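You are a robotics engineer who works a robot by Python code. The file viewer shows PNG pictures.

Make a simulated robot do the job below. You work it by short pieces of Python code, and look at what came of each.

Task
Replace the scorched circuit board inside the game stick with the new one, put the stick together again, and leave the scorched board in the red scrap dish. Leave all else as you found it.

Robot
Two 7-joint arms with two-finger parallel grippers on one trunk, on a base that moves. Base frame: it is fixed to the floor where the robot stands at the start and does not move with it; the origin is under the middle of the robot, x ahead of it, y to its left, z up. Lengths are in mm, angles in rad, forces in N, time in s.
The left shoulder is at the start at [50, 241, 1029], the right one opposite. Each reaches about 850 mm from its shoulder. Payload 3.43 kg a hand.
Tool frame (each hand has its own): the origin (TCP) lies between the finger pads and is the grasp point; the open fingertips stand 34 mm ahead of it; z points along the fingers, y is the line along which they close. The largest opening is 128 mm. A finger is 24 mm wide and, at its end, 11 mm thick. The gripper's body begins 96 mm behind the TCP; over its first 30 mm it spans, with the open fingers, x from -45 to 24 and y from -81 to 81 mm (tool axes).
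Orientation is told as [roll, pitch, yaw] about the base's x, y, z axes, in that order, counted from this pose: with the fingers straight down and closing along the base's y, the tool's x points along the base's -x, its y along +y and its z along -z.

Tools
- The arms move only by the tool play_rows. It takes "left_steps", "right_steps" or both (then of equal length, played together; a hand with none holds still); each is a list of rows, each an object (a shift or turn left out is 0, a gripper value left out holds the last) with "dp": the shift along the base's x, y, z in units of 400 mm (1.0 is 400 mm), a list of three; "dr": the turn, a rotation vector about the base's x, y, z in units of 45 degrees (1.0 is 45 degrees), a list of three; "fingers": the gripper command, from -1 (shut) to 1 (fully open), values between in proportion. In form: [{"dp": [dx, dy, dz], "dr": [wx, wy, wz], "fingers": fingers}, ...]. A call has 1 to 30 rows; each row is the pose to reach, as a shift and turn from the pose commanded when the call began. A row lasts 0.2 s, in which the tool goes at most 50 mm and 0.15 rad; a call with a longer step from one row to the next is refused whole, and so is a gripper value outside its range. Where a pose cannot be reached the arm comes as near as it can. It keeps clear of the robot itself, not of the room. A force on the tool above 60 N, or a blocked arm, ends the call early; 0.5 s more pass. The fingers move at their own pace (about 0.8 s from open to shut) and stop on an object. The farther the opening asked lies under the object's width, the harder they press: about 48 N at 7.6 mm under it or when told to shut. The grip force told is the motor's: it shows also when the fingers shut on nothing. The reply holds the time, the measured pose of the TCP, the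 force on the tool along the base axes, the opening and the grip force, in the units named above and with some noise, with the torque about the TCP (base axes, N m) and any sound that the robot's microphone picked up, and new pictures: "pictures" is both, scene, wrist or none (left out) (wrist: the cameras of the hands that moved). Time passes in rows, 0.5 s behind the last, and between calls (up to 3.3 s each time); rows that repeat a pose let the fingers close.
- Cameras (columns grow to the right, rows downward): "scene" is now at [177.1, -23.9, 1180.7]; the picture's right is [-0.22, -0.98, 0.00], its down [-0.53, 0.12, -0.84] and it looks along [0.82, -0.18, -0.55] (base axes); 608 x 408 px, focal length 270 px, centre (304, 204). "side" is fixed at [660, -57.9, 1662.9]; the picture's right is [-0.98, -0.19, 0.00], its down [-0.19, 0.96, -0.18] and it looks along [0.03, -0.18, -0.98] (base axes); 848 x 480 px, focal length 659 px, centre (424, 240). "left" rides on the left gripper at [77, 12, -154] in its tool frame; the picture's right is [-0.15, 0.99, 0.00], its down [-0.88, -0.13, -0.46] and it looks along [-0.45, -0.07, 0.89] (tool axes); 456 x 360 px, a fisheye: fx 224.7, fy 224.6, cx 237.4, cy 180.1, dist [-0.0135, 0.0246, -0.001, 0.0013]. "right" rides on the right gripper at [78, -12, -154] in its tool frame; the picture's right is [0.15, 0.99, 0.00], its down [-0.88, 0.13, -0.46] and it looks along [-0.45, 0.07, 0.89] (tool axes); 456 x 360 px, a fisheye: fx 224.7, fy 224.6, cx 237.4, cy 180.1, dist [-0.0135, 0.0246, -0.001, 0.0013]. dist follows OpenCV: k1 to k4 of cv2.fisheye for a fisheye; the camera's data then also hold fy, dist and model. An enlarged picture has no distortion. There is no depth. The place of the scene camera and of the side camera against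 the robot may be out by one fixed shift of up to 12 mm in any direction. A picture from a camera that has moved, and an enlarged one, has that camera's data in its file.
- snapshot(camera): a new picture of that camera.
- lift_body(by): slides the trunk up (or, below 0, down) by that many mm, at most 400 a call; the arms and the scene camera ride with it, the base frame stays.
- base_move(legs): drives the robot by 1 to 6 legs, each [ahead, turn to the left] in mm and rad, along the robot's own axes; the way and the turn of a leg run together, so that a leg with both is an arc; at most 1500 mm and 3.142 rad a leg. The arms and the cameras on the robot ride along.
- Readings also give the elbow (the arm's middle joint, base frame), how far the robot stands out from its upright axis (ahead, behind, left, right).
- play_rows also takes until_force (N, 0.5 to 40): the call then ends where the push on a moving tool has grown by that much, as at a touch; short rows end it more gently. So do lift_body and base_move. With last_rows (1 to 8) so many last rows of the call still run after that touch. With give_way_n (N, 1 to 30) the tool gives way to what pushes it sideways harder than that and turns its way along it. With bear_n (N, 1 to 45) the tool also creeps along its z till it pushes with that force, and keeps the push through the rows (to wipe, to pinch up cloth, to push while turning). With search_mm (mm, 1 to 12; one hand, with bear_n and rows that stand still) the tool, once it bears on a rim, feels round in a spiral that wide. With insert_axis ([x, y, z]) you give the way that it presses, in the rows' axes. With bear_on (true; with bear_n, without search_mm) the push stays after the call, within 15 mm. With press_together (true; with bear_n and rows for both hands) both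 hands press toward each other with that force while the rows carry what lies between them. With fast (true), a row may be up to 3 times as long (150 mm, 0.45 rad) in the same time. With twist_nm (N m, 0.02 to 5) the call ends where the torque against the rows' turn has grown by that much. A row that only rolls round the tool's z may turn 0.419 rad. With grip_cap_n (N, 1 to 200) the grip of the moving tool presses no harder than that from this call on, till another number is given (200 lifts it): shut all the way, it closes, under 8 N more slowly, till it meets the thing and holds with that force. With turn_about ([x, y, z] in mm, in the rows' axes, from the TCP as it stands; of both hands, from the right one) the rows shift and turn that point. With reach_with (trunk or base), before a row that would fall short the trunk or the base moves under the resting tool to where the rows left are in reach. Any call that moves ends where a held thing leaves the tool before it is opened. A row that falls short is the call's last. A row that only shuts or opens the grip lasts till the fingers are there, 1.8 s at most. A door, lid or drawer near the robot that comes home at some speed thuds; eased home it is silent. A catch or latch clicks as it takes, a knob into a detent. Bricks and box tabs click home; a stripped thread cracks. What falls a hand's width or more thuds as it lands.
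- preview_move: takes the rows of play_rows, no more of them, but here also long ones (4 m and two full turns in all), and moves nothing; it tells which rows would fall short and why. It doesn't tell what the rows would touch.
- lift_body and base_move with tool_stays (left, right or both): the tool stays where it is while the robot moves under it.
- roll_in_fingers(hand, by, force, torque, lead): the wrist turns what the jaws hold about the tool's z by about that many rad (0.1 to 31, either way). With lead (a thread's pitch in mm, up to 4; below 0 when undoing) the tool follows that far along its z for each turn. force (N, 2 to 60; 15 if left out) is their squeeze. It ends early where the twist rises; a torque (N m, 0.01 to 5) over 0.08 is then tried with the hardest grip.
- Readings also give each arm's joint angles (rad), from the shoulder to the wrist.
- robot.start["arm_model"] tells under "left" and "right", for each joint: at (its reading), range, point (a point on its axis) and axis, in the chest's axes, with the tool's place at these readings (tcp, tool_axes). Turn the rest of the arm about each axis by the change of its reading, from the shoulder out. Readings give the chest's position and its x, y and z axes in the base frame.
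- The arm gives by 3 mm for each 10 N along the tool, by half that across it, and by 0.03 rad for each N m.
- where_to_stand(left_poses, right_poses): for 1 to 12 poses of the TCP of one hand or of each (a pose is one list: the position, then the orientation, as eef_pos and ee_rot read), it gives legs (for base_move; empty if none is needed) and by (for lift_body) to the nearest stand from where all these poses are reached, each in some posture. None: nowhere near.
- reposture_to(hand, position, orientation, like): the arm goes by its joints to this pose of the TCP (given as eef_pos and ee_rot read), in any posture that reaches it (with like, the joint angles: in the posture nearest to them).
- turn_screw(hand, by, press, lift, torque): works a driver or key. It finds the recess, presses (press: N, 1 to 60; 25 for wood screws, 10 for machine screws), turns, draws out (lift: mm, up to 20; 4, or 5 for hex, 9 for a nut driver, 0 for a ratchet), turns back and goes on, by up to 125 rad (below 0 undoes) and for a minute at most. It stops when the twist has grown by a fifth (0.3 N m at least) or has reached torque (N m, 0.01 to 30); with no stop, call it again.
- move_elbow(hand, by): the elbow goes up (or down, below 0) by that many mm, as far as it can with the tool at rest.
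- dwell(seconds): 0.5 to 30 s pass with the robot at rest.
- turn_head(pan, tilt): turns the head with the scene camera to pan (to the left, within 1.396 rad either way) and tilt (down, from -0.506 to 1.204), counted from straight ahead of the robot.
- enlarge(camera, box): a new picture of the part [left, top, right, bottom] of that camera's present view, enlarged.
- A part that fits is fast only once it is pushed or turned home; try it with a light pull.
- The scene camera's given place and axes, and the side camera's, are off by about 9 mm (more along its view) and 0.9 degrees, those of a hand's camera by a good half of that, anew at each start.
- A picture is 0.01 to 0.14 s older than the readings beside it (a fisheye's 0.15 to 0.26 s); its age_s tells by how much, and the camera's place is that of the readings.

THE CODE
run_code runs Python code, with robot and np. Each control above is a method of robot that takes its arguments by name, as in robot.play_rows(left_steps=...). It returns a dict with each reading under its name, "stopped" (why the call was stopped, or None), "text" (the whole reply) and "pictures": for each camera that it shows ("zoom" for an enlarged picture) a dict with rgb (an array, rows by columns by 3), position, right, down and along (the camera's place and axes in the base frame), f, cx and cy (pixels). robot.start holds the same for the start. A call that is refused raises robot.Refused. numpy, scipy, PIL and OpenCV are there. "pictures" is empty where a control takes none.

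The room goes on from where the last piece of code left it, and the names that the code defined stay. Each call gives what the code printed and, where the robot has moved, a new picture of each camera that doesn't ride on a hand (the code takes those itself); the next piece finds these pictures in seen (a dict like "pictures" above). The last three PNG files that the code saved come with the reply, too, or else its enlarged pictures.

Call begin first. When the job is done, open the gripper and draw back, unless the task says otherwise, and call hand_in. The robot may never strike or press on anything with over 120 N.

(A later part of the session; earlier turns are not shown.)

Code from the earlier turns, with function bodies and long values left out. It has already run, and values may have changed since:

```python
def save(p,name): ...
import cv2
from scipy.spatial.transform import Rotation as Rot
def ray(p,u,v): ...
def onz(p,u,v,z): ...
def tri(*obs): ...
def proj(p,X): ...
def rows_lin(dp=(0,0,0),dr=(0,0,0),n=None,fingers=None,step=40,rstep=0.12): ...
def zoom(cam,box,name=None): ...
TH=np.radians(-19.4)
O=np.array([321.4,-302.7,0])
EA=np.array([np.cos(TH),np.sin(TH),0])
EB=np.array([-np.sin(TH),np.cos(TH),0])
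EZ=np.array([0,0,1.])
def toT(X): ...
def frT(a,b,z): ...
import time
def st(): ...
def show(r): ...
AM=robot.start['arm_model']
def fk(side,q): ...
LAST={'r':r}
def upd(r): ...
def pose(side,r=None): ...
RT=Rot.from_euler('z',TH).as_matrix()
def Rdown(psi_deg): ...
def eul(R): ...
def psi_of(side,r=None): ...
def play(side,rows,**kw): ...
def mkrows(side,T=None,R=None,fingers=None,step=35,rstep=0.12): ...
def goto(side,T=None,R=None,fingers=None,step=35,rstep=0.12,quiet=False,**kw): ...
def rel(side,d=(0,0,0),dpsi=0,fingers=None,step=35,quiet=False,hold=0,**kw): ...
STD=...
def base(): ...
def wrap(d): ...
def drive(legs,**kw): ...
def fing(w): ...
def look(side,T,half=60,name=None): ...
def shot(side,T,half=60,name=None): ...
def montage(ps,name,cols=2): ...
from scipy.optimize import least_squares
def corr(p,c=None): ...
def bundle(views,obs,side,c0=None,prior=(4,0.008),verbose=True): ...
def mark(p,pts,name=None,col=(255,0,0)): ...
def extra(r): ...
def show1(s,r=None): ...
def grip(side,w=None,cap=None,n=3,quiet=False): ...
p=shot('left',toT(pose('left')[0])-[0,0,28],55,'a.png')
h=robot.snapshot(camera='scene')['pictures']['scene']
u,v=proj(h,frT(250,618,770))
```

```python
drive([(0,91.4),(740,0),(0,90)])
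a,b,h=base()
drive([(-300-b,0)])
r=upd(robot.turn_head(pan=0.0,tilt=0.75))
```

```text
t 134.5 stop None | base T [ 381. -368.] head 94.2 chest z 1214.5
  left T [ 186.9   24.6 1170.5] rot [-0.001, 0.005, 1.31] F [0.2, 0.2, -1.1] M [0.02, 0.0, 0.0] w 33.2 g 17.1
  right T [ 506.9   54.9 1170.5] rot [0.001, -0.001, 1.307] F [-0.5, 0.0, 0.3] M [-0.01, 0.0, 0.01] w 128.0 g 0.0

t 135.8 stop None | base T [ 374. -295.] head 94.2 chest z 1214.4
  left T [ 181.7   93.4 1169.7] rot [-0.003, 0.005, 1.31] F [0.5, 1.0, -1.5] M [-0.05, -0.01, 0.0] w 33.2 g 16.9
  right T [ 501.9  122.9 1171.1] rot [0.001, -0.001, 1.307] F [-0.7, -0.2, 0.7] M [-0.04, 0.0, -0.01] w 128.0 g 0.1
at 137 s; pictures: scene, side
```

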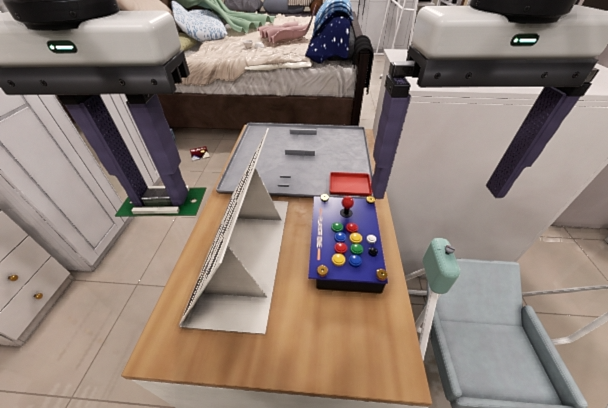

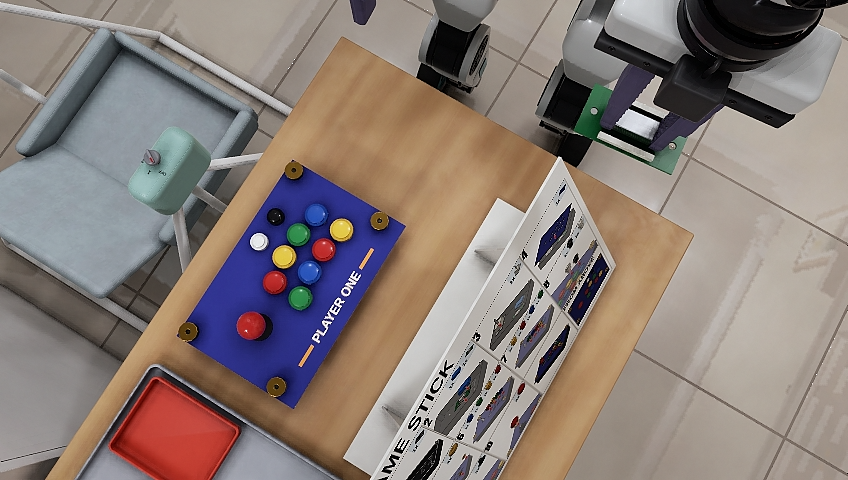

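```python
def ik(side,pT,R,baseT,zc,q0=None,ntry=6):
    a,b,h=baseT; C=Rot.from_euler('z',TH+np.radians(h)).as_matrix(); c=frT(a,b,zc)
    p=C.T@(frT(*pT)-c); Rc=C.T@R; rg=np.array(AM[side]['range']); mid=rg.mean(1); best=None
    rs=np.random.RandomState(0)
    for t in range(ntry):
        q=np.array(LAST['r'][side+'_joint angles'] if q0 is None else q0)+(rs.randn(7)*0.4 if t else 0)
        q=np.clip(q,rg[:,0]+.02,rg[:,1]-.02)
        def f(q):
            pp,RR,_=fk(side,q); m=np.minimum(q-rg[:,0],rg[:,1]-q)[:6]
            return np.r_[pp-p,200*Rot.from_matrix(RR@Rc.T).as_rotvec(),0.3*np.maximum(0,0.5-m)]
        s=least_squares(f,q,bounds=(rg[:,0],rg[:,1]),max_nfev=60)
        if best is None or s.cost<best.cost: best=s
        if s.cost<1e-3: break
    q=best.x; pts=fk(side,q)[2]
    return np.linalg.norm(best.fun[:6]).round(1),q.round(2),toT(C@pts[3]+c).round(0)
for bs in ((374,-290,125),(300,-290,130)):
  for zc in (1090,1150):
    print(bs,zc)
    for T in ((378,465,842),(511,464,842),(440,415,930),(512,219,842),(460,100,780),(520,150,780),(530,40,800)):
        print('  ',T,*ik('right',T,Rdown(90),bs,zc,ntry=2))
```

```text
(374, -290, 125) 1090
   (378, 465, 842) 0.0 [ 1.59  0.59 -1.72  0.53 -1.45  1.52 -2.59] [ 517.  199. 1092.]
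   (511, 464, 842) 0.0 [ 1.61  0.95 -1.71  0.82 -1.48  1.51 -2.67] [ 629.  188. 1095.]
   (440, 415, 930) 0.0 [ 1.91  0.93 -1.91  1.1  -1.37  1.61 -2.4 ] [ 629.  182. 1150.]
   (512, 219, 842) 0.0 [ 1.99  1.55 -2.04  2.13 -1.59  1.53 -1.96] [ 782.   87. 1091.]
   (460, 100, 780) 0.0 [ 1.52  1.42 -1.86  2.47 -1.84  1.37 -1.44] [ 753.  118. 1081.]
   (520, 150, 780) 0.0 [ 1.68  1.65 -1.98  2.35 -1.79  1.37 -1.81] [ 800.   63. 1081.]
   (530, 40, 800) 43.5 [ 2.35  1.86 -2.57  2.51 -1.72  1.64 -1.77] [ 814.   25. 1023.]
(374, -290, 125) 1150
   (378, 465, 842) 0.0 [ 1.45  0.55 -1.61  0.46 -1.52  1.44 -2.63] [ 507.  196. 1117.]
   (511, 464, 842) 0.0 [ 1.45  0.93 -1.63  0.77 -1.51  1.41 -2.69] [ 622.  189. 1125.]
   (440, 415, 930) 0.0 [ 1.75  0.96 -1.83  1.14 -1.43  1.52 -2.38] [ 633.  185. 1179.]
   (512, 219, 842) 0.0 [ 1.69  1.52 -1.95  2.1  -1.7   1.35 -1.94] [ 777.   94. 1147.]
   (460, 100, 780) 0.0 [ 1.41  1.34 -1.98  2.38 -2.03  1.22 -1.4 ] [ 738.  130. 1128.]
   (520, 150, 780) 0.0 [ 1.45  1.56 -1.98  2.27 -1.94  1.17 -1.75] [ 786.   83. 1140.]
   (530, 40, 800) 26.5 [ 1.96  1.72 -2.57  2.51 -2.01  1.29 -1.65] [ 810.   46. 1122.]
(300, -290, 130) 1090
   (378, 465, 842) 0.0 [ 1.62  1.01 -1.71  0.9  -1.49  1.51 -2.55] [ 528.  205. 1095.]
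   (511, 464, 842) 0.0 [ 1.73  1.25 -1.87  0.92 -1.44  1.48 -2.78] [ 598.  177. 1103.]
   (440, 415, 930) 0.0 [ 2.09  1.26 -2.04  1.25 -1.43  1.65 -2.48] [ 609.  168. 1139.]
   (512, 219, 842) 0.0 [ 1.58  1.94 -1.62  2.17 -1.6   1.54 -2.22] [ 739.   23. 1088.]
   (460, 100, 780) 11.0 [ 1.92  2.   -2.21  2.51 -1.87  1.52 -1.88] [ 740.    9. 1040.]
   (520, 150, 780) 0.0 [ 1.52  2.09 -1.85  2.37 -1.79  1.33 -2.14] [ 754.  -23. 1092.]
   (530, 40, 800) 39.9 [ 0.99  2.33 -1.63  2.51 -1.56  1.   -2.32] [ 743.  -72. 1199.]
(300, -290, 130) 1150
   (378, 465, 842) 0.0 [ 1.46  0.98 -1.65  0.86 -1.51  1.4  -2.57] [ 521.  205. 1128.]
   (511, 464, 842) 0.0 [ 1.6   1.22 -1.93  0.89 -1.35  1.32 -2.8 ] [ 590.  182. 1147.]
   (440, 415, 930) 0.0 [ 1.89  1.29 -1.94  1.29 -1.47  1.53 -2.47] [ 612.  169. 1176.]
   (512, 219, 842) 0.0 [ 1.61  1.91 -1.85  2.14 -1.72  1.37 -2.21] [ 736.   29. 1141.]
   (460, 100, 780) 0.0 [ 1.34  1.81 -2.03  2.47 -2.1   1.13 -1.67] [ 723.   55. 1154.]
   (520, 150, 780) 0.0 [ 1.49  1.99 -2.06  2.29 -1.94  1.13 -2.07] [ 746.    4. 1150.]
   (530, 40, 800) 23.1 [ 1.68  2.41 -2.23  2.51 -2.02  1.32 -2.27] [ 760. -124. 1114.]
at 137 s; pictures: none, as the robot has not moved
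```

```python
SHEET=np.array([frT(76+146*t,b,755+257*t) for t in np.linspace(0,1,30) for b in np.linspace(96,515,60)])
def armpts(side,r=None):
    r=r or LAST['r']; C=np.array(r['chest axes']).T; c=np.array(r['chest position'])
    p,R,pts=fk(side,r[side+'_joint angles']); return pts@C.T+c, C@p+c, C@R
def segd(P,A,B):
    t=np.clip((P-A)@(B-A)/((B-A)@(B-A)),0,1); return np.linalg.norm(P-(A+t[:,None]*(B-A)),axis=1).min()
def clear(side):
    P,p,R=armpts(side)
    print(side,'axis distance to sheet: upper',segd(SHEET,P[1],P[3]).round(),'fore',segd(SHEET,P[3],P[5]).round(),'hand',segd(SHEET,P[5],p).round(),'elbow',toT(P[3]).round(),'q',LAST['r'][side+'_joint angles'])
goto('right',(640,60,1150))
goto('left',(350,48,1100),Rdown(90),step=25); clear('left')
goto('left',(350,48,900),Rdown(90),step=25); clear('left')
goto('left',(350,48,820),Rdown(90),step=20); clear('left')
```

```text
right T [ 639.8   58.7 1147.4] rp [0.003, -0.003] psi 94.3 F [-0.1  0.7  0.5] M [-0.    0.04  0.01] w 128.0 g 0.0  
left T [ 350.3   48.  1100.1] rp [0.008, -0.007] psi 90.3 F [-0.4 -0.  -1.3] M [-0.02  0.    0.02] w 33.2 g 17.0  
left axis distance to sheet: upper 351.0 fore 322.0 hand 163.0 elbow [  53.   17. 1317.] q [1.911, 0.246, -1.52, 1.838, -1.223, 1.616, -1.606]
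left T [348.2  47.7 899.6] rp [-0.003, 0.002] psi 89.7 F [-0.5 -0.5  0. ] M [-0.03 -0.01  0.04] w 33.2 g 16.5  
left axis distance to sheet: upper 268.0 fore 161.0 hand 135.0 elbow [  59.   35. 1216.] q [1.597, 0.22, -1.85, 1.883, -1.63, 1.299, -1.555]
left T [350.2  46.6 819. ] rp [-0.003, 0.001] psi 90.2 F [ 0.6 -0.7  0.1] M [ 0.01  0.01 -0.01] w 33.2 g 16.8  
left axis distance to sheet: upper 226.0 fore 103.0 hand 137.0 elbow [  71.   35. 1168.] q [1.45, 0.176, -1.963, 1.78, -1.784, 1.192, -1.545]
at 144 s; pictures: scene, side
```

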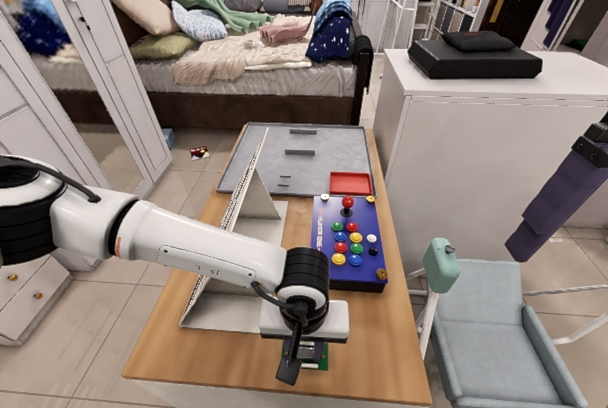

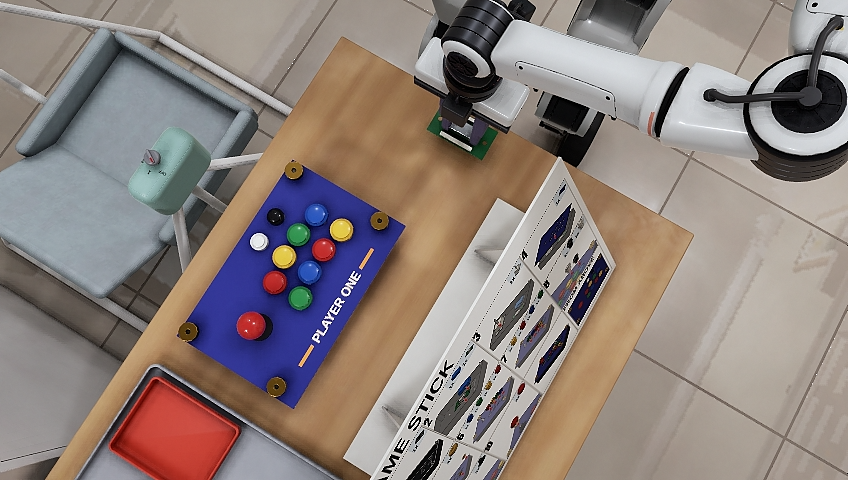

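```python
r=upd(robot.move_elbow(hand='left',by=50)); show1('left'); clear('left')
goto('left',(350,48,797),Rdown(90),step=15)
r=rel('left',(0,0,-24),step=1.5,until_force=2.5); clear('left')
```

```text
left T [349.4  47.3 820.1] rp [-0.001, 0.001] psi 90.2 F [ 0.8 -1.1 -0.8] M [-0.02 -0.01 -0.01] w 33.2 g 17.3  
left axis distance to sheet: upper 249.0 fore 118.0 hand 136.0 elbow [  98.   42. 1221.] q [1.63, 0.084, -2.154, 1.784, -1.637, 0.991, -1.513]
left T [350.4  47.7 797.7] rp [-0.003, 0.001] psi 90.3 F [-0.  -0.2  0. ] M [ 0.03 -0.03 -0.01] w 33.2 g 16.6  
left T [351.1  49.2 777.4] rp [-0.001, 0.001] psi 90.2 F [-0.2  0.2  0. ] M [0.   0.   0.06] w 33.2 g 17.1 STOP:stopped in row 15 (left hand): the force on the tool changed by as much as was asked; the commanded pose now l 
left axis distance to sheet: upper 219.0 fore 92.0 hand 137.0 elbow [ 108.   42. 1191.] q [1.536, 0.049, -2.201, 1.691, -1.7, 0.948, -1.517]
at 149 s; pictures: scene, side
```

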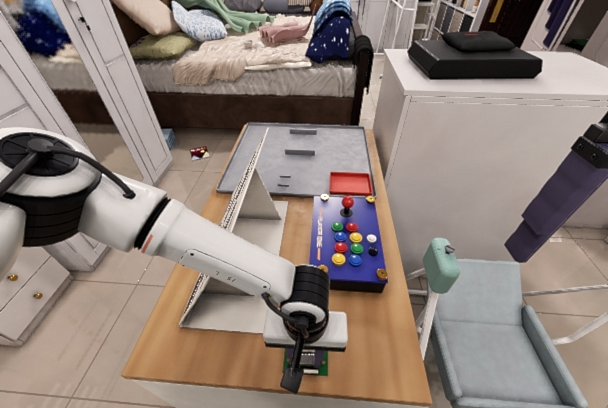

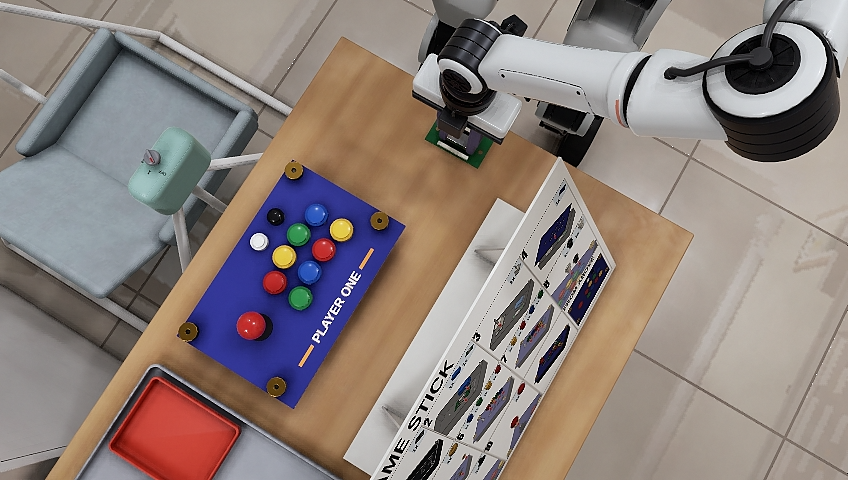

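```python
grip('left',50)
rel('left',(0,0,30),step=6)
NEWP=shot('left',(351,49,742),55,'a.png')
goto('left',(330,30,1000))
goto('left',(150,-20,1180))
goto('right',(640,0,1150))
drive([(0,39)])
```

```text
left T [351.2  49.2 777.4] rp [-0.001, 0.001] psi 90.2 F [-0.3  0.1 -0.1] M [ 0.03  0.   -0.01] w 50.0 g 0.0  
left T [351.   48.9 809.2] rp [-0.001, 0.001] psi 90.2 F [-0.6 -0.3 -0.1] M [-0.02 -0.04  0.01] w 50.0 g 0.0  
left T [331.7  29.3 999.7] rp [-0.003, -0.001] psi 90.2 F [-0.2  0.2  0.3] M [-0.02 -0.02  0.02] w 50.0 g 0.0  
left T [ 148.6  -19.8 1182.1] rp [-0.008, 0.0] psi 90.2 F [0.9 0.4 0.1] M [ 0.   -0.01  0.  ] w 50.0 g 0.1  
right T [ 638.8   -0.8 1151.9] rp [0.001, -0.006] psi 94.2 F [-0.4 -0.1 -0.2] M [-0.02  0.02 -0.02] w 128.0 g 0.1  
t 167.0 stop None | base T [ 373. -299.] head 132.7 chest z 1213.8
  left T [  24.8 -220.  1180.8] rot [-0.001, 0.0, 1.907] F [0.8, -0.7, 0.2] M [-0.03, 0.06, 0.0] w 50.0 g 0.0
  right T [ 395.8  100.9 1149.7] rot [0.0, 0.0, 1.978] F [-0.5, -0.4, 0.3] M [-0.01, -0.04, 0.01] w 128.0 g 0.0
at 167 s; pictures: scene, side, a.png
```

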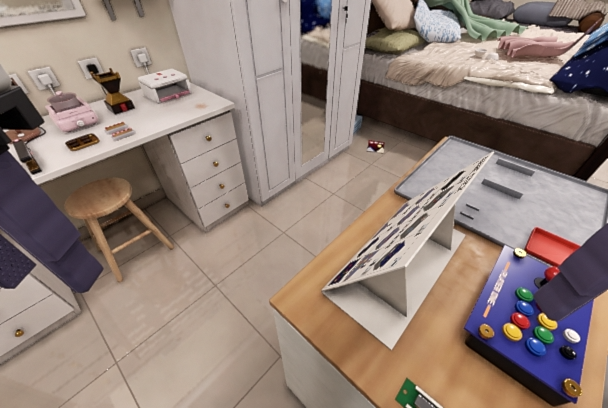

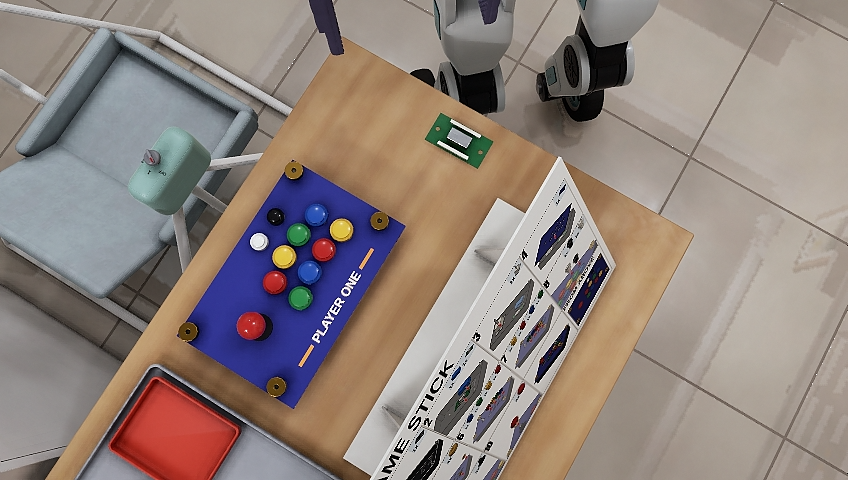

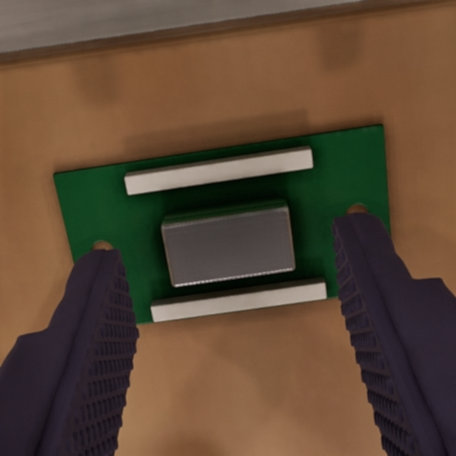

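```python
REF={'all':zoom('side',[150,130,430,420])}
SDN={'n1':(294,171),'n2':(379,220),'n3':(276,386),'n4':(187,331),'ball':(251,326)}
def sidez(key,name=None):
    u,v=SDN[key]; return zoom('side',[u-71,v-40,u+71,v+40],name)
for k in SDN: REF[k]=sidez(k)
drive([(19,0)])
r=upd(robot.lift_body(by=-80)); show(r)
r=upd(robot.turn_head(pan=-0.8,tilt=0.7))
goto('right',(445,290,950),Rdown(90),fingers=fing(110)); clear('right')
p=shot('right',(445,290,815),110,'a.png'); save(robot.snapshot(camera='right')['pictures']['right'],'b.png')
```

```text
t 168.3 stop None | base T [ 359. -282.] head 132.8 chest z 1213.1
  left T [  13.2 -207.9 1180.7] rot [-0.001, 0.0, 1.907] F [-0.1, 0.2, 1.0] M [0.04, 0.02, -0.01] w 50.0 g 0.1
  right T [ 384.1  112.9 1151.3] rot [-0.001, 0.001, 1.977] F [-0.2, -0.3, -0.7] M [0.03, 0.0, -0.02] w 128.0 g 0.1

t 169.8 stop None | base T [ 358. -282.] head 132.8 chest z 1133.4
  left T [  12.5 -207.6 1101.8] rot [-0.003, 0.0, 1.907] F [-0.1, -0.2, 0.3] M [-0.03, -0.01, -0.01] w 50.0 g 0.1
  right T [ 383.   112.7 1072.2] rot [0.001, 0.0, 1.977] F [-0.4, 0.7, 0.1] M [0.01, -0.01, 0.0] w 128.0 g 0.1
right T [444.8 290.5 946.7] rp [-0.004, 0.001] psi 90.0 F [0.5 0.1 0.4] M [ 0.01 -0.02  0.  ] w 110.0 g 0.0  
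right axis distance to sheet: upper 359.0 fore 281.0 hand 223.0 elbow [ 708.  150. 1141.] q [1.831, 1.515, -1.681, 1.915, -1.508, 1.71, -1.995]
at 174 s; pictures: scene, side, a.png, b.png
```

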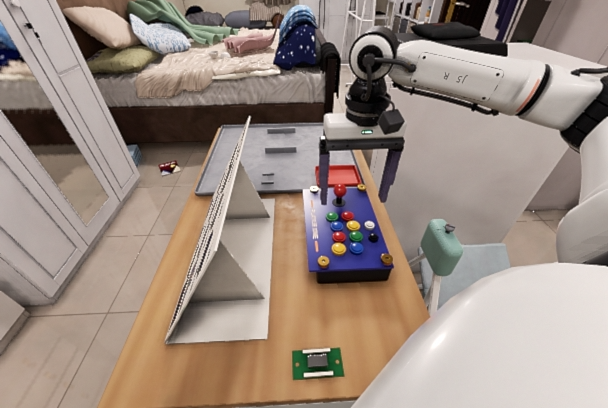

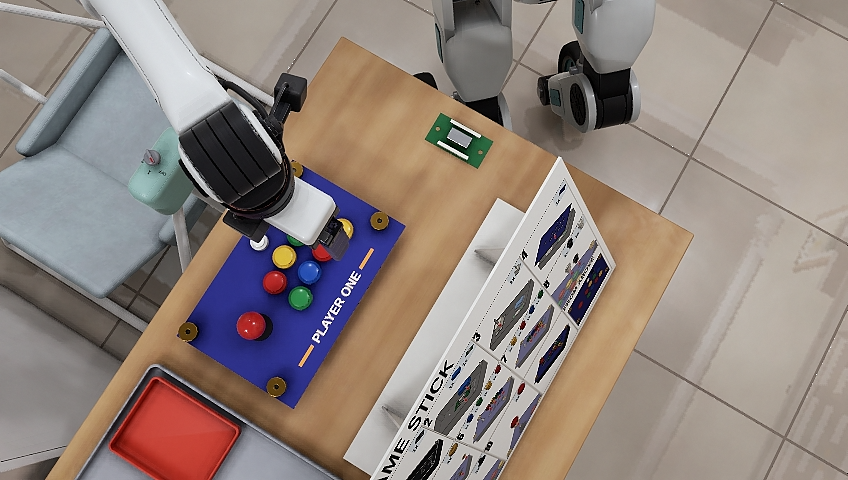

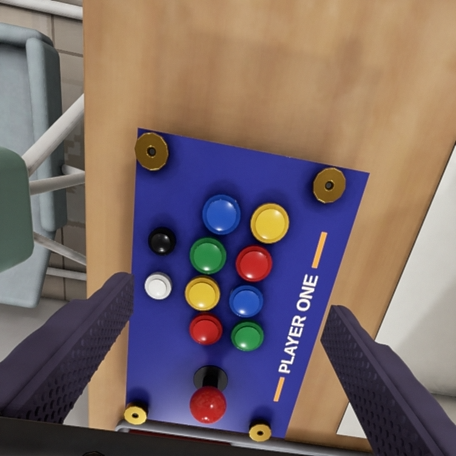

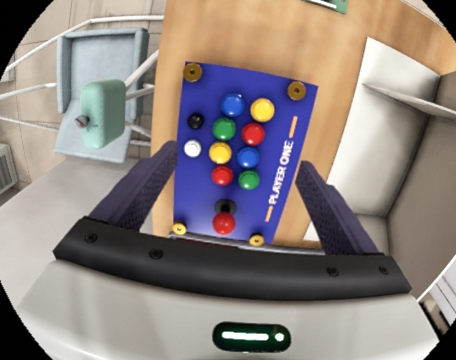

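```python
from scipy import ndimage as ndi
def projN(p,X):
    X=X-np.array(p['position']); z=X@np.array(p['along'])
    return np.stack([p['cx']+p['f']*(X@np.array(p['right']))/z,p['cy']+p['f']*(X@np.array(p['down']))/z],-1)
def rect(p,T,half=25,res=0.125):
    # top view in the table frame: columns = +a, rows = -b
    n=int(round(2*half/res)); g=(np.arange(n)-(n-1)/2)*res
    A,B=np.meshgrid(T[0]+g,T[1]-g); X=O+A[...,None]*EA+B[...,None]*EB+T[2]*EZ
    uv=projN(p,X).astype(np.float32)
    return cv2.remap(np.asarray(p['rgb']).astype(np.uint8),uv[...,0],uv[...,1],cv2.INTER_CUBIC)
def multi(side,feats,half=28):
    r=upd(robot.dwell(seconds=0.5)); tcp,R=pose(side,r)
    full=robot.snapshot(camera=side)['pictures'][side]; out={}
    for k,T in feats.items():
        u,v=proj(full,frT(*T))
        if not(half<u<456-half and half<v<250): continue
        q=dict(zoom(side,[u-half,v-half,u+half,v+half])); q.update(tcp=tcp,R=R,side=side); out[k]=q
    return out
print(toT(onz(p,316,250,803)),toT(onz(p,279,389,803)),toT(onz(p,151,151,815)),toT(onz(p,329,185,815)))
FE={'n1':(512,219,815),'n2':(378,219,815),'n3':(378,465,815),'n4':(511,464,815),'bar1':(365,272,803),'bar2':(365,410,803),'txt':(365,340,803)}
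def Rt(psi,tx=0,ty=0): return RT@Rot.from_euler('xy',[tx,ty],degrees=True).as_matrix()@RT.T@Rdown(psi)
CV=[]
t0=time.time()
for T,R in (((445,290,950),Rt(90)),((440,270,890),Rt(90)),((440,340,935),Rt(55)),((430,400,940),Rt(90)),((440,380,940),Rt(140)),((430,330,935),Rt(190)),((420,250,900),Rt(230)),((440,300,935),Rt(270))):
    goto('right',T,R,fingers=1); CV.append(multi('right',FE)); print(list(CV[-1]))
print(time.time()-t0)
montage([rect(v[k],FE[k],22,0.22) if k in v else np.zeros((200,200,3)) for v in CV for k in FE],'a.png',7)
```

```text
[371.509 272.214 803.   ] [371.907 418.709 803.   ] [512.173 217.886 815.   ] [377.941 220.736 815.   ]
right T [444.9 290.8 950.7] rp [0.006, -0.005] psi 90.2 F [ 0.1 -0.3 -0.8] M [-0.03 -0.   -0.01] w 128.0 g 0.1  
['n1', 'n2', 'n3', 'n4', 'bar1', 'bar2', 'txt']
right T [439.4 268.3 887.6] rp [-0.003, 0.004] psi 89.7 F [ 0.4 -0.3  0.4] M [0.03 0.   0.  ] w 128.0 g 0.1  
['n1', 'n2', 'bar1', 'bar2', 'txt']
right T [441.2 340.6 939.4] rp [0.003, 0.0] psi 55.2 F [-0.2 -0.1 -0.5] M [0.   0.02 0.01] w 128.0 g 0.0  
['n1', 'n3', 'n4', 'bar1', 'bar2', 'txt']
right T [429.7 399.1 938.3] rp [-0.003, 0.004] psi 89.9 F [-0.3 -0.   0.1] M [ 0.01 -0.03 -0.01] w 128.0 g 0.0  
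['n3', 'n4', 'bar1', 'bar2', 'txt']
right T [437.5 382.7 939.8] rp [-0.001, -0.002] psi 134.4 F [-0.3  0.2  0.5] M [-0.01 -0.01  0.  ] w 128.0 g 0.1  right hand out of reach, approached as far as the arm can: row 8 (row 8: joint 7 at its end (1 is at the shoulder); short by 2.0 mm and 0.105 rad)
['n2', 'n3', 'n4', 'bar1', 'bar2', 'txt']
right T [438.2 380.4 940.3] rp [-0.002, -0.003] psi 135.1 F [-1.  -0.6  0.2] M [ 0.01  0.01 -0.04] w 128.0 g 0.0  right hand out of reach, approached as far as the arm can: row 1 (row 1: joint 7 at its end (1 is at the shoulder); short by 4.0 mm and 0.105 rad)
['n2', 'n3', 'n4', 'bar1', 'bar2', 'txt']
right T [437.5 379.1 940.6] rp [-0.003, -0.002] psi 135.5 F [-0.3  0.5  0.5] M [-0.02  0.    0.  ] w 128.0 g 0.0  right hand out of reach, approached as far as the arm can: row 1 (row 1: joint 7 at its end (1 is at the shoulder); short by 7.0 mm and 0.105 rad)
['n2', 'n3', 'n4', 'bar1', 'bar2', 'txt']
right T [436.8 377.4 941.1] rp [-0.008, -0.008] psi 136.1 F [-0.4  0.4  0.3] M [0.04 0.03 0.01] w 128.0 g 0.0  right hand out of reach, approached as far as the arm can: row 1 (row 1: joint 7 at its end (1 is at the shoulder); short by 3.0 mm and 0.105 rad)
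['n2', 'n3', 'n4', 'bar1', 'bar2', 'txt']
50.186269998550415
at 186 s; pictures: scene, side, a.png
```

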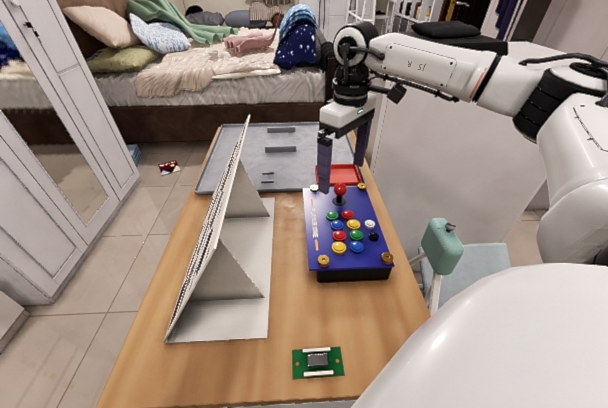

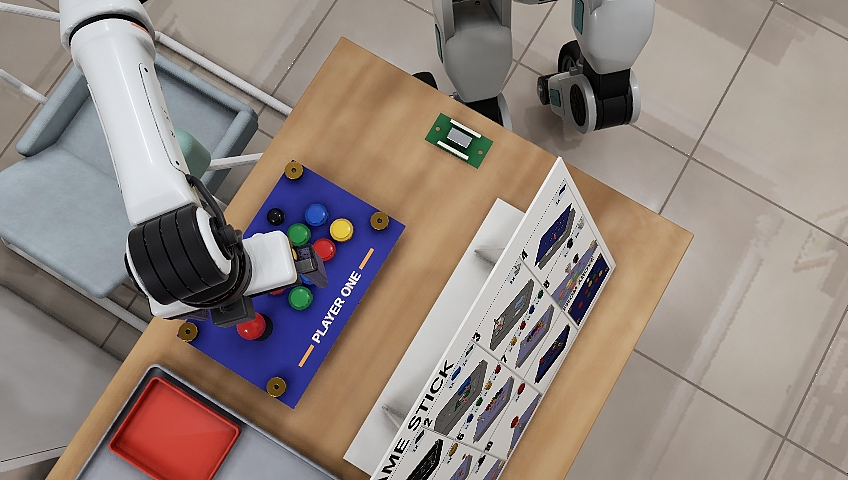

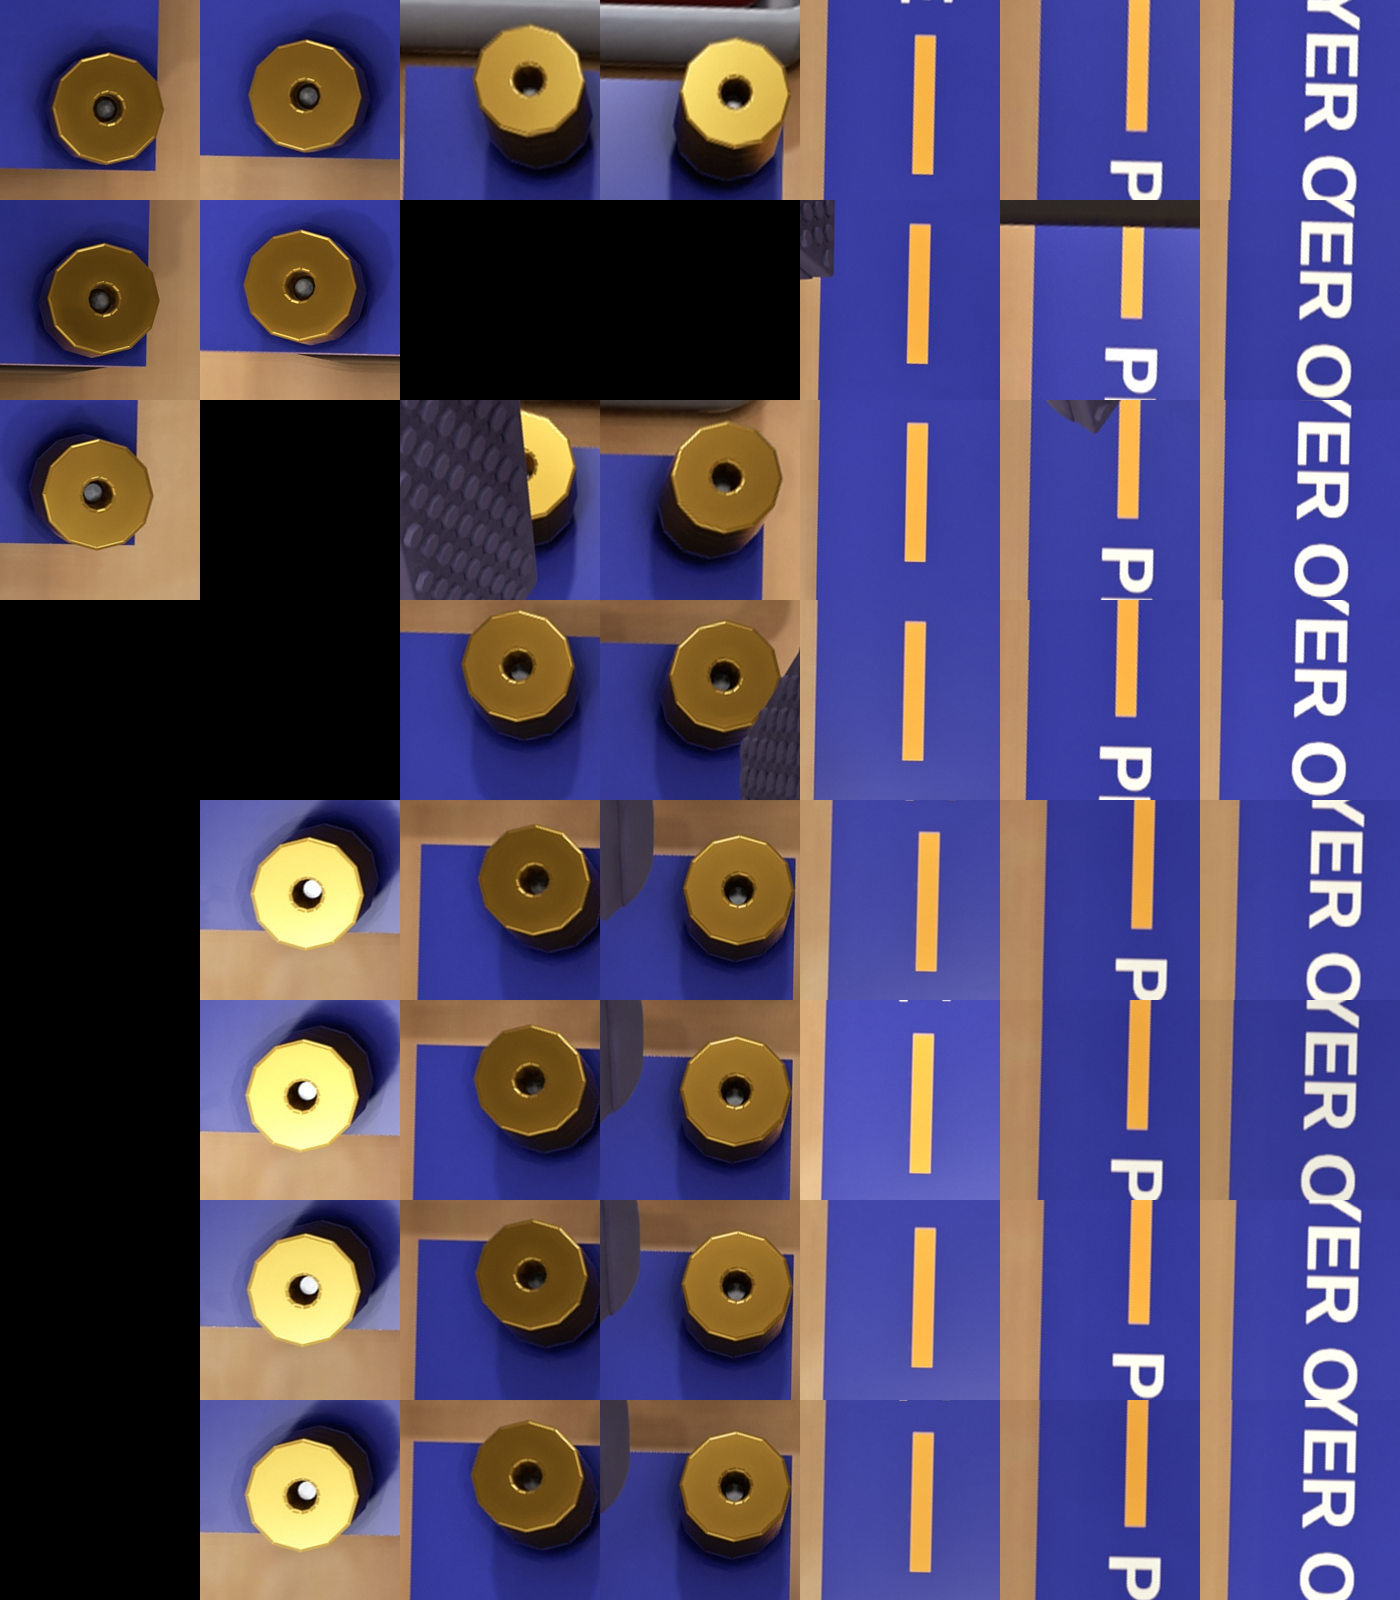

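```python
FE['bar1']=(370,272,803);FE['bar2']=(371,410,803);FE['txt']=(371,340,803)
for T,R in (((450,350,940),Rt(20)),((450,420,935),Rt(0)),((450,250,900),Rt(-10)),((440,330,940),Rt(-50)),((440,340,940),Rt(-90)),((440,240,900),Rt(-90)),((420,330,940),Rt(-150))):
    goto('right',T,R,fingers=1); CV.append(multi('right',FE)); print(list(CV[-1]))
montage([rect(v[k],FE[k],22,0.22) if k in v else np.zeros((200,200,3)) for v in CV[8:] for k in FE],'a.png',7)
```

```text
right T [451.4 348.1 939.5] rp [-0.002, 0.007] psi 19.5 F [-0.7  0.7  0. ] M [-0.02 -0.02  0.  ] w 128.0 g 0.0  
['n1', 'n2', 'n3', 'n4', 'bar1', 'bar2', 'txt']
right T [449.9 421.9 933.1] rp [0.001, -0.002] psi 0.1 F [-0.4  0.5 -0.6] M [-0.01 -0.01  0.01] w 128.0 g 0.0  
['n1', 'n2', 'n3', 'n4', 'bar1', 'bar2', 'txt']
right T [444.9 249.2 901.1] rp [-0.004, 0.0] psi -10.0 F [-0.4 -0.4 -0.9] M [-0.   -0.02  0.  ] w 128.0 g 0.0  
['n1', 'n2', 'n3', 'n4', 'bar1', 'bar2', 'txt']
right T [443.2 330.4 938.7] rp [0.002, -0.004] psi -50.4 F [-0.3  0.3 -0.5] M [-0.01 -0.01  0.02] w 128.0 g 0.1  
['n1', 'n2', 'n3', 'n4', 'bar1', 'bar2', 'txt']
right T [440.3 338.9 939.3] rp [0.0, 0.005] psi -90.3 F [ 0.  -0.1  0.1] M [ 0.01 -0.01  0.01] w 128.0 g 0.0  
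['n1', 'n2', 'n3', 'n4', 'bar1', 'bar2', 'txt']
right T [441.4 241.  903.5] rp [0.002, 0.005] psi -90.1 F [-0.7  0.3 -0.4] M [0.   0.02 0.  ] w 128.0 g 0.1  
['n1', 'n2', 'bar1', 'txt']
right T [420.6 330.4 937.9] rp [0.006, -0.006] psi -150.1 F [ 1.  -0.7 -0.7] M [-0.01  0.01  0.02] w 128.0 g 0.1  
['n1', 'n2', 'n3', 'bar1', 'bar2', 'txt']
at 203 s; pictures: scene, side, a.png
```

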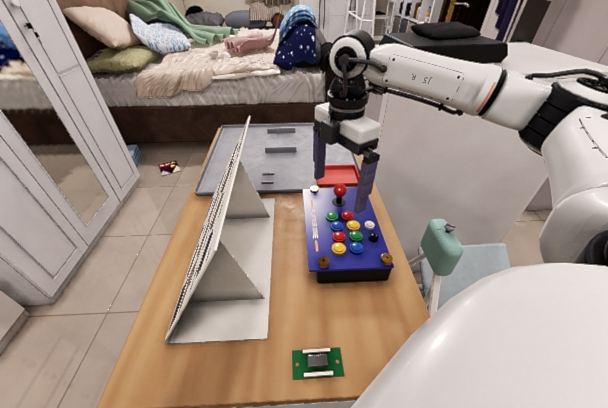

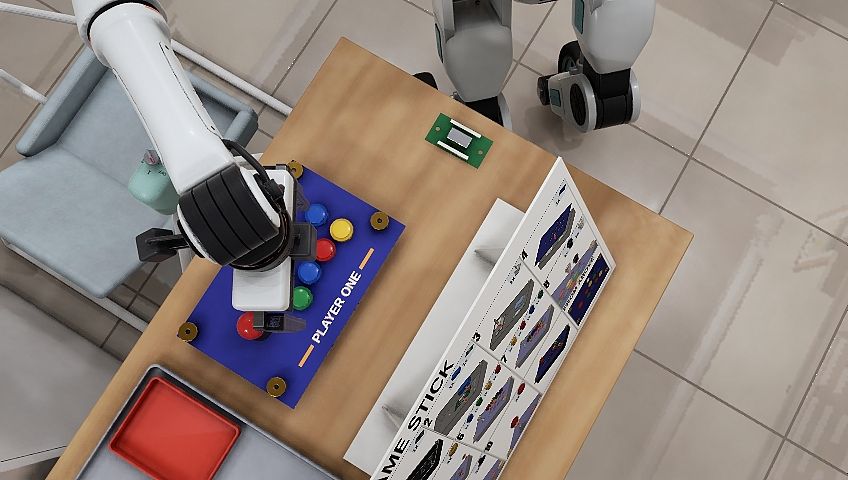

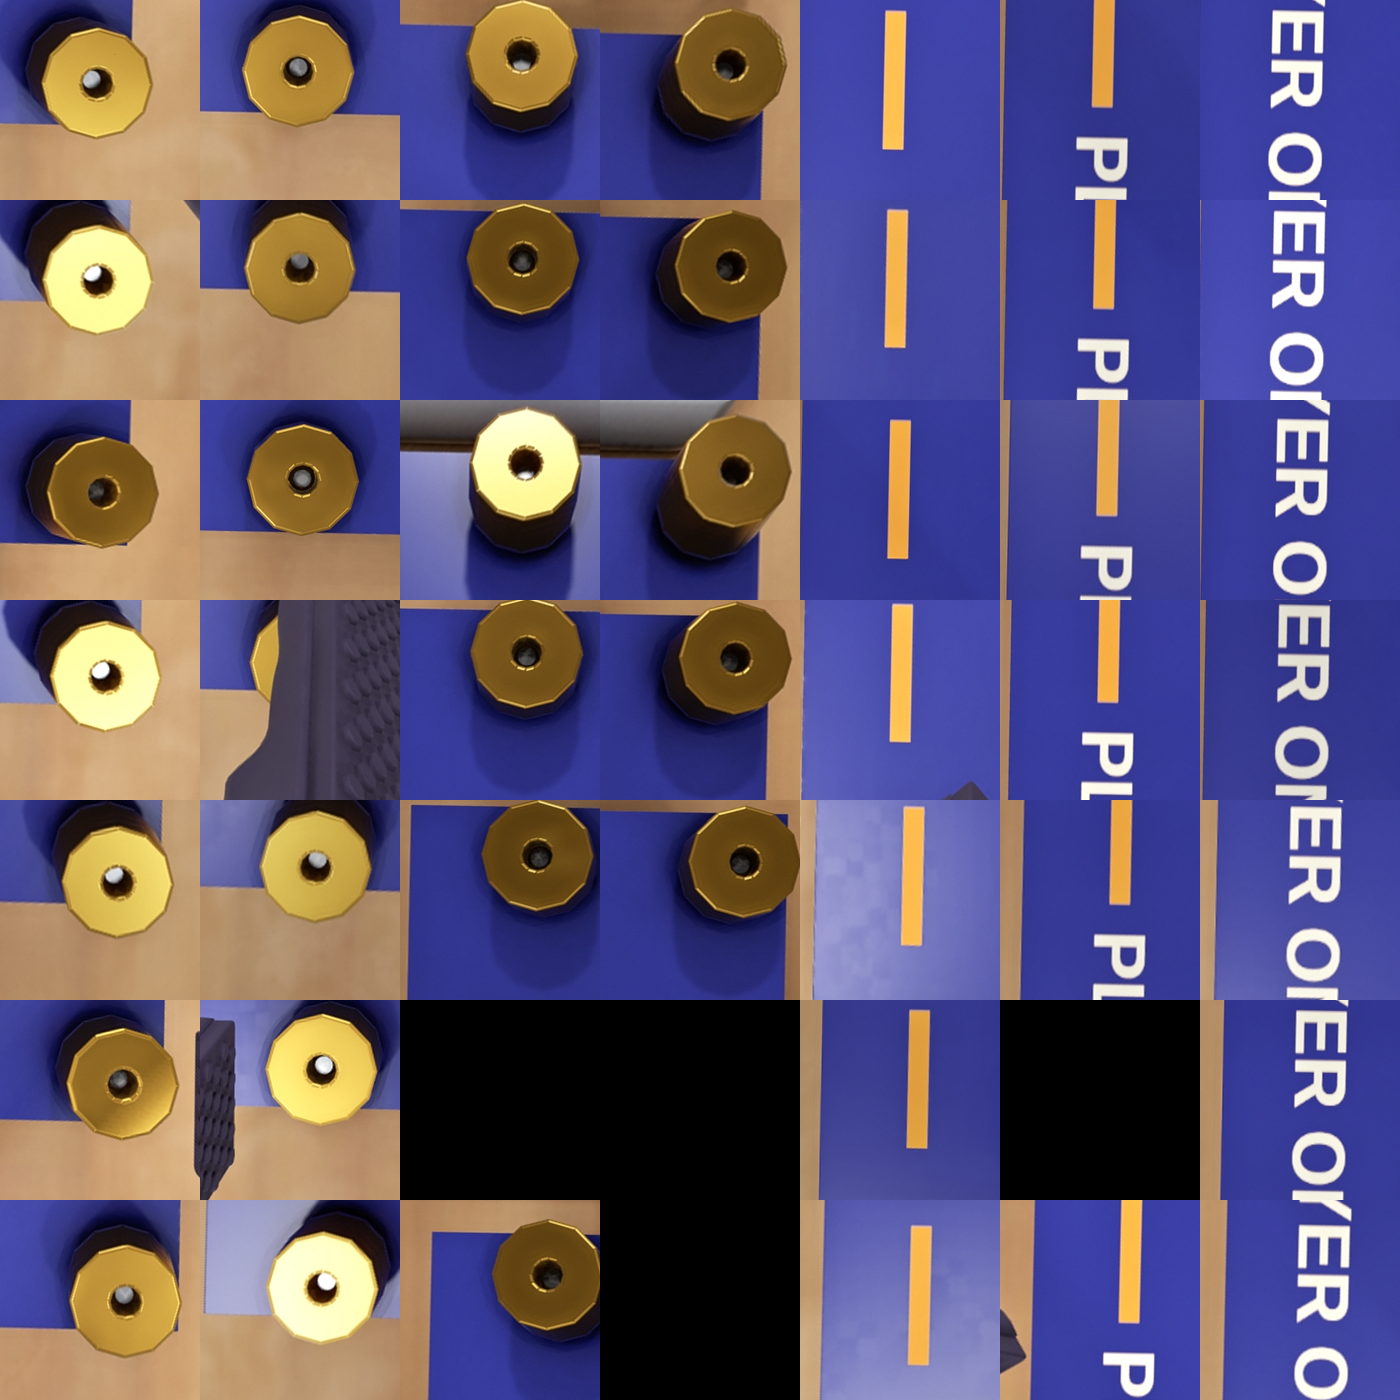

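```python
def px2T(T,half,res,c,r):
    n=int(round(2*half/res)); return np.array([T[0]+(c-(n-1)/2)*res,T[1]-(r-(n-1)/2)*res,T[2]])
def circ(im,res,radii,weights=None,search=None):
    g=cv2.GaussianBlur(np.sqrt(im.astype(np.float32)+8),(0,0),0.15/res)
    gx=cv2.Sobel(g,cv2.CV_32F,1,0);gy=cv2.Sobel(g,cv2.CV_32F,0,1)
    xx=(gx*gx).sum(2);yy=(gy*gy).sum(2);xy=(gx*gy).sum(2); m=np.sqrt(xx+yy)+1e-6; cap=np.percentile(m,95); k=np.minimum(m,cap)/m**2
    S=0
    for i,rad in enumerate(radii):
        N=int(rad/res+0.9/res)+2; Y,X=np.mgrid[-N:N+1,-N:N+1]; d=np.hypot(X,Y)+1e-6; w=np.exp(-0.5*((d*res-rad)/0.25)**2); w/=w.sum()
        s=sum(cv2.filter2D((f*k).astype(np.float32),-1,(w*t).astype(np.float32),borderType=cv2.BORDER_CONSTANT) for f,t in((xx,(X/d)**2),(yy,(Y/d)**2),(xy,2*X*Y/d**2)))
        S=S+s/cap*(1 if weights is None else weights[i])
    if search:
        n=im.shape[0]; Y,X=np.mgrid[:n,:n]; S=np.where(np.hypot(X-(n-1)/2,Y-(n-1)/2)*res<search,S,0)
    r,c=np.unravel_index(S.argmax(),S.shape); return c,r,float(S.max())
def findc(p,T,radii,half=24,res=0.1,search=12,weights=None,ret=False):
    im=rect(p,T,half,res); c,r,s=circ(im,res,radii,weights,search)
    im=im.copy()
    for rad in radii: cv2.circle(im,(int(c),int(r)),int(round(rad/res)),(0,255,0),1)
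    return px2T(T,half,res,c,r),s,im
views=[];obs=[];ims=[]
bad={(2,'n3'),(11,'n2'),(1,'bar2')}
TP={'bar1':((371.5,272,803),19),'bar2':((373,400,803),9),'txt':((372,338,803),12)}
def ch(im): return cv2.GaussianBlur((im[...,0].astype(np.float32)-0.5*im[...,2]),(0,0),1)
for vi,v in enumerate(CV):
    for k,p in v.items():
        if (vi,k) in bad: continue
        if k[0]=='n':
            T,s,im=findc(p,FE[k],(11.9,3.4),search=14); ims.append(cv2.resize(im,(160,160),interpolation=cv2.INTER_AREA))
        else:
            T0,h=TP[k]; tp=ch(rect(CV[0][k],T0,h,0.1)); n=tp.shape[0]; tp=tp[:,n//2-70:n//2+70]
            im=ch(rect(p,T0,h+8,0.1)); m=cv2.matchTemplate(im,tp,cv2.TM_CCOEFF_NORMED); r_,c_=np.unravel_index(m.argmax(),m.shape)
            T=px2T(T0,h+8,0.1,c_+(tp.shape[1]-1)/2,r_+(tp.shape[0]-1)/2)
            if m.max()<0.85: print('skip',vi,k,m.max()); continue
        views.append(p); obs.append((len(views)-1,k,*proj(p,frT(*T))))
montage(ims,'a.png',9)
c,XR=bundle(views,obs,'right')
```

```text
Traceback (most recent call last):
  File "code33", line 32, in <module>
    im=ch(rect(p,T0,h+8,0.1)); m=cv2.matchTemplate(im,tp,cv2.TM_CCOEFF_NORMED); r_,c_=np.unravel_index(m.argmax(),m.shape)
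                                 ~~~~~~~~~~~~~~~~~^^^^^^^^^^^^^^^^^^^^^^^^^^^^
cv2.error: OpenCV(4.12.0) /io/opencv/modules/imgproc/src/templmatch.cpp:1168: error: (-215:Assertion failed) (depth == CV_8U || depth == CV_32F) && type == _templ.type() && _img.dims() <= 2 in function 'matchTemplate'
at 203 s; pictures: none, as the robot has not moved
```

```python
def ch(im): return cv2.GaussianBlur((im[...,0].astype(np.float32)-0.5*im[...,2]).astype(np.float32),(0,0),1)
views=[];obs=[];ims=[];vid=[]
for vi,v in enumerate(CV):
    for k,p in v.items():
        if (vi,k) in bad: continue
        if k[0]=='n':
            T,s,im=findc(p,FE[k],(11.9,3.4),search=14); ims.append(cv2.resize(im,(160,160),interpolation=cv2.INTER_AREA))
        else:
            T0,h=TP[k]; tp=ch(rect(CV[0][k],T0,h,0.1)); n=tp.shape[0]; tp=np.ascontiguousarray(tp[:,n//2-70:n//2+70])
            im=ch(rect(p,T0,h+8,0.1)); m=cv2.matchTemplate(im,tp,cv2.TM_CCOEFF_NORMED); r_,c_=np.unravel_index(m.argmax(),m.shape)
            T=px2T(T0,h+8,0.1,c_+(tp.shape[1]-1)/2,r_+(tp.shape[0]-1)/2)
            if m.max()<0.85: print('skip',vi,k,m.max()); continue
        views.append(p); vid.append(vi); obs.append((len(views)-1,k,*proj(p,frT(*T))))
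montage(ims,'a.png',9)
c,XR=bundle(views,obs,'right')
for vi in range(len(CV)):
    print(vi,[ (k,list((toT(onz(corr(views[i],c),u,v,XR[k][2]))-toT(XR[k]))[:2].round(1).astype(float))) for i,k,u,v in obs if vid[i]==vi].__repr__().replace('np.float64',''))
```

```text
cal [-0.539 -0.938 14.753  0.005 -0.003 -0.008] sd [ 0.579  0.564 13.995  0.002  0.002  0.002] rms mm 0.7939207434919346
bar1 [372.04 274.45 785.64] nominal [370.8 274.4 799.2]
bar2 [372.15 403.64 784.14] nominal [371.9 403.9 798.4]
n1 [516.08 220.05 797.18] nominal [516.2 219.  808.5]
n2 [380.43 222.22 798.68] nominal [378.9 221.6 811.9]
n3 [382.85 473.79 796.13] nominal [383.4 473.9 810.8]
n4 [519.35 471.95 796.55] nominal [519.7 471.3 810.7]
txt [371.9  341.01 785.31] nominal [371.3 341.2 799.4]
0 [('n1', [(0.8), (-1.0)]), ('n2', [(0.8), (-1.4)]), ('n3', [(0.9), (0.0)]), ('n4', [(0.8), (-0.6)]), ('bar1', [(0.8), (-1.2)]), ('bar2', [(0.7), (-0.3)]), ('txt', [(0.8), (-1.1)])]
1 [('n1', [(-0.3), (1.1)]), ('n2', [(-0.9), (0.5)]), ('bar1', [(-0.9), (1.2)]), ('txt', [(-0.9), (1.8)])]
2 [('n1', [(-0.1), (0.1)]), ('n4', [(0.3), (0.4)]), ('bar1', [(0.2), (-0.3)]), ('bar2', [(0.2), (0.3)]), ('txt', [(0.2), (-0.3)])]
3 [('n3', [(-0.4), (1.7)]), ('n4', [(-0.3), (1.4)]), ('bar1', [(-0.3), (0.9)]), ('bar2', [(-0.5), (1.3)]), ('txt', [(-0.4), (0.9)])]
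4 [('n2', [(0.7), (-0.2)]), ('n3', [(0.5), (-0.5)]), ('n4', [(0.3), (-1.0)]), ('bar1', [(0.8), (-0.4)]), ('bar2', [(0.5), (-0.4)]), ('txt', [(0.8), (-0.5)])]
5 [('n2', [(-0.5), (-0.6)]), ('n3', [(-0.5), (-0.5)]), ('n4', [(-0.4), (-1.1)]), ('bar1', [(-0.6), (-0.8)]), ('bar2', [(-0.6), (-0.6)]), ('txt', [(-0.5), (-0.8)])]
6 [('n2', [(-0.1), (0.6)]), ('n3', [(-0.1), (0.8)]), ('n4', [(-0.1), (0.1)]), ('bar1', [(-0.2), (0.4)]), ('bar2', [(-0.2), (0.7)]), ('txt', [(0.0), (0.5)])]
7 [('n2', [(-0.6), (-0.4)]), ('n3', [(-1.1), (0.5)]), ('n4', [(-0.6), (0.1)]), ('bar1', [(-0.6), (-0.5)]), ('bar2', [(-1.0), (0.2)]), ('txt', [(-0.8), (-0.2)])]
8 [('n1', [(-0.2), (0.5)]), ('n2', [(-0.1), (0.5)]), ('n3', [(0.7), (0.9)]), ('n4', [(0.9), (0.9)]), ('bar1', [(0.2), (0.5)]), ('bar2', [(0.4), (0.7)]), ('txt', [(0.2), (0.3)])]
9 [('n1', [(0.5), (-0.8)]), ('n2', [(0.4), (-0.3)]), ('n3', [(1.2), (-1.1)]), ('n4', [(1.5), (-1.1)]), ('bar1', [(0.7), (-0.7)]), ('bar2', [(0.9), (-1.2)]), ('txt', [(0.8), (-1.1)])]
10 [('n1', [(-0.2), (-1.4)]), ('n2', [(-0.7), (-1.4)]), ('n3', [(0.0), (-0.9)]), ('n4', [(0.2), (-0.5)]), ('bar1', [(-0.4), (-1.4)]), ('bar2', [(-0.1), (-1.0)]), ('txt', [(-0.3), (-1.5)])]
11 [('n1', [(-1.0), (0.7)]), ('n3', [(-0.7), (0.3)]), ('n4', [(-0.8), (0.6)]), ('bar1', [(-0.9), (0.7)]), ('bar2', [(-0.8), (0.3)]), ('txt', [(-0.8), (0.4)])]
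12 [('n1', [(-0.3), (0.2)]), ('n2', [(-0.3), (1.0)]), ('n3', [(-0.2), (0.4)]), ('n4', [(-0.3), (0.5)]), ('bar1', [(-0.1), (0.6)]), ('bar2', [(-0.1), (0.4)]), ('txt', [(-0.1), (0.5)])]
13 [('n1', [(0.5), (0.9)]), ('n2', [(0.4), (1.2)]), ('bar1', [(0.5), (1.0)]), ('txt', [(0.5), (1.0)])]
14 [('n1', [(0.6), (-1.0)]), ('n2', [(0.8), (-0.6)]), ('n3', [(0.8), (-1.1)]), ('bar1', [(0.9), (-0.9)]), ('bar2', [(0.8), (-0.9)]), ('txt', [(0.9), (-0.9)])]
at 203 s; pictures: a.png
```

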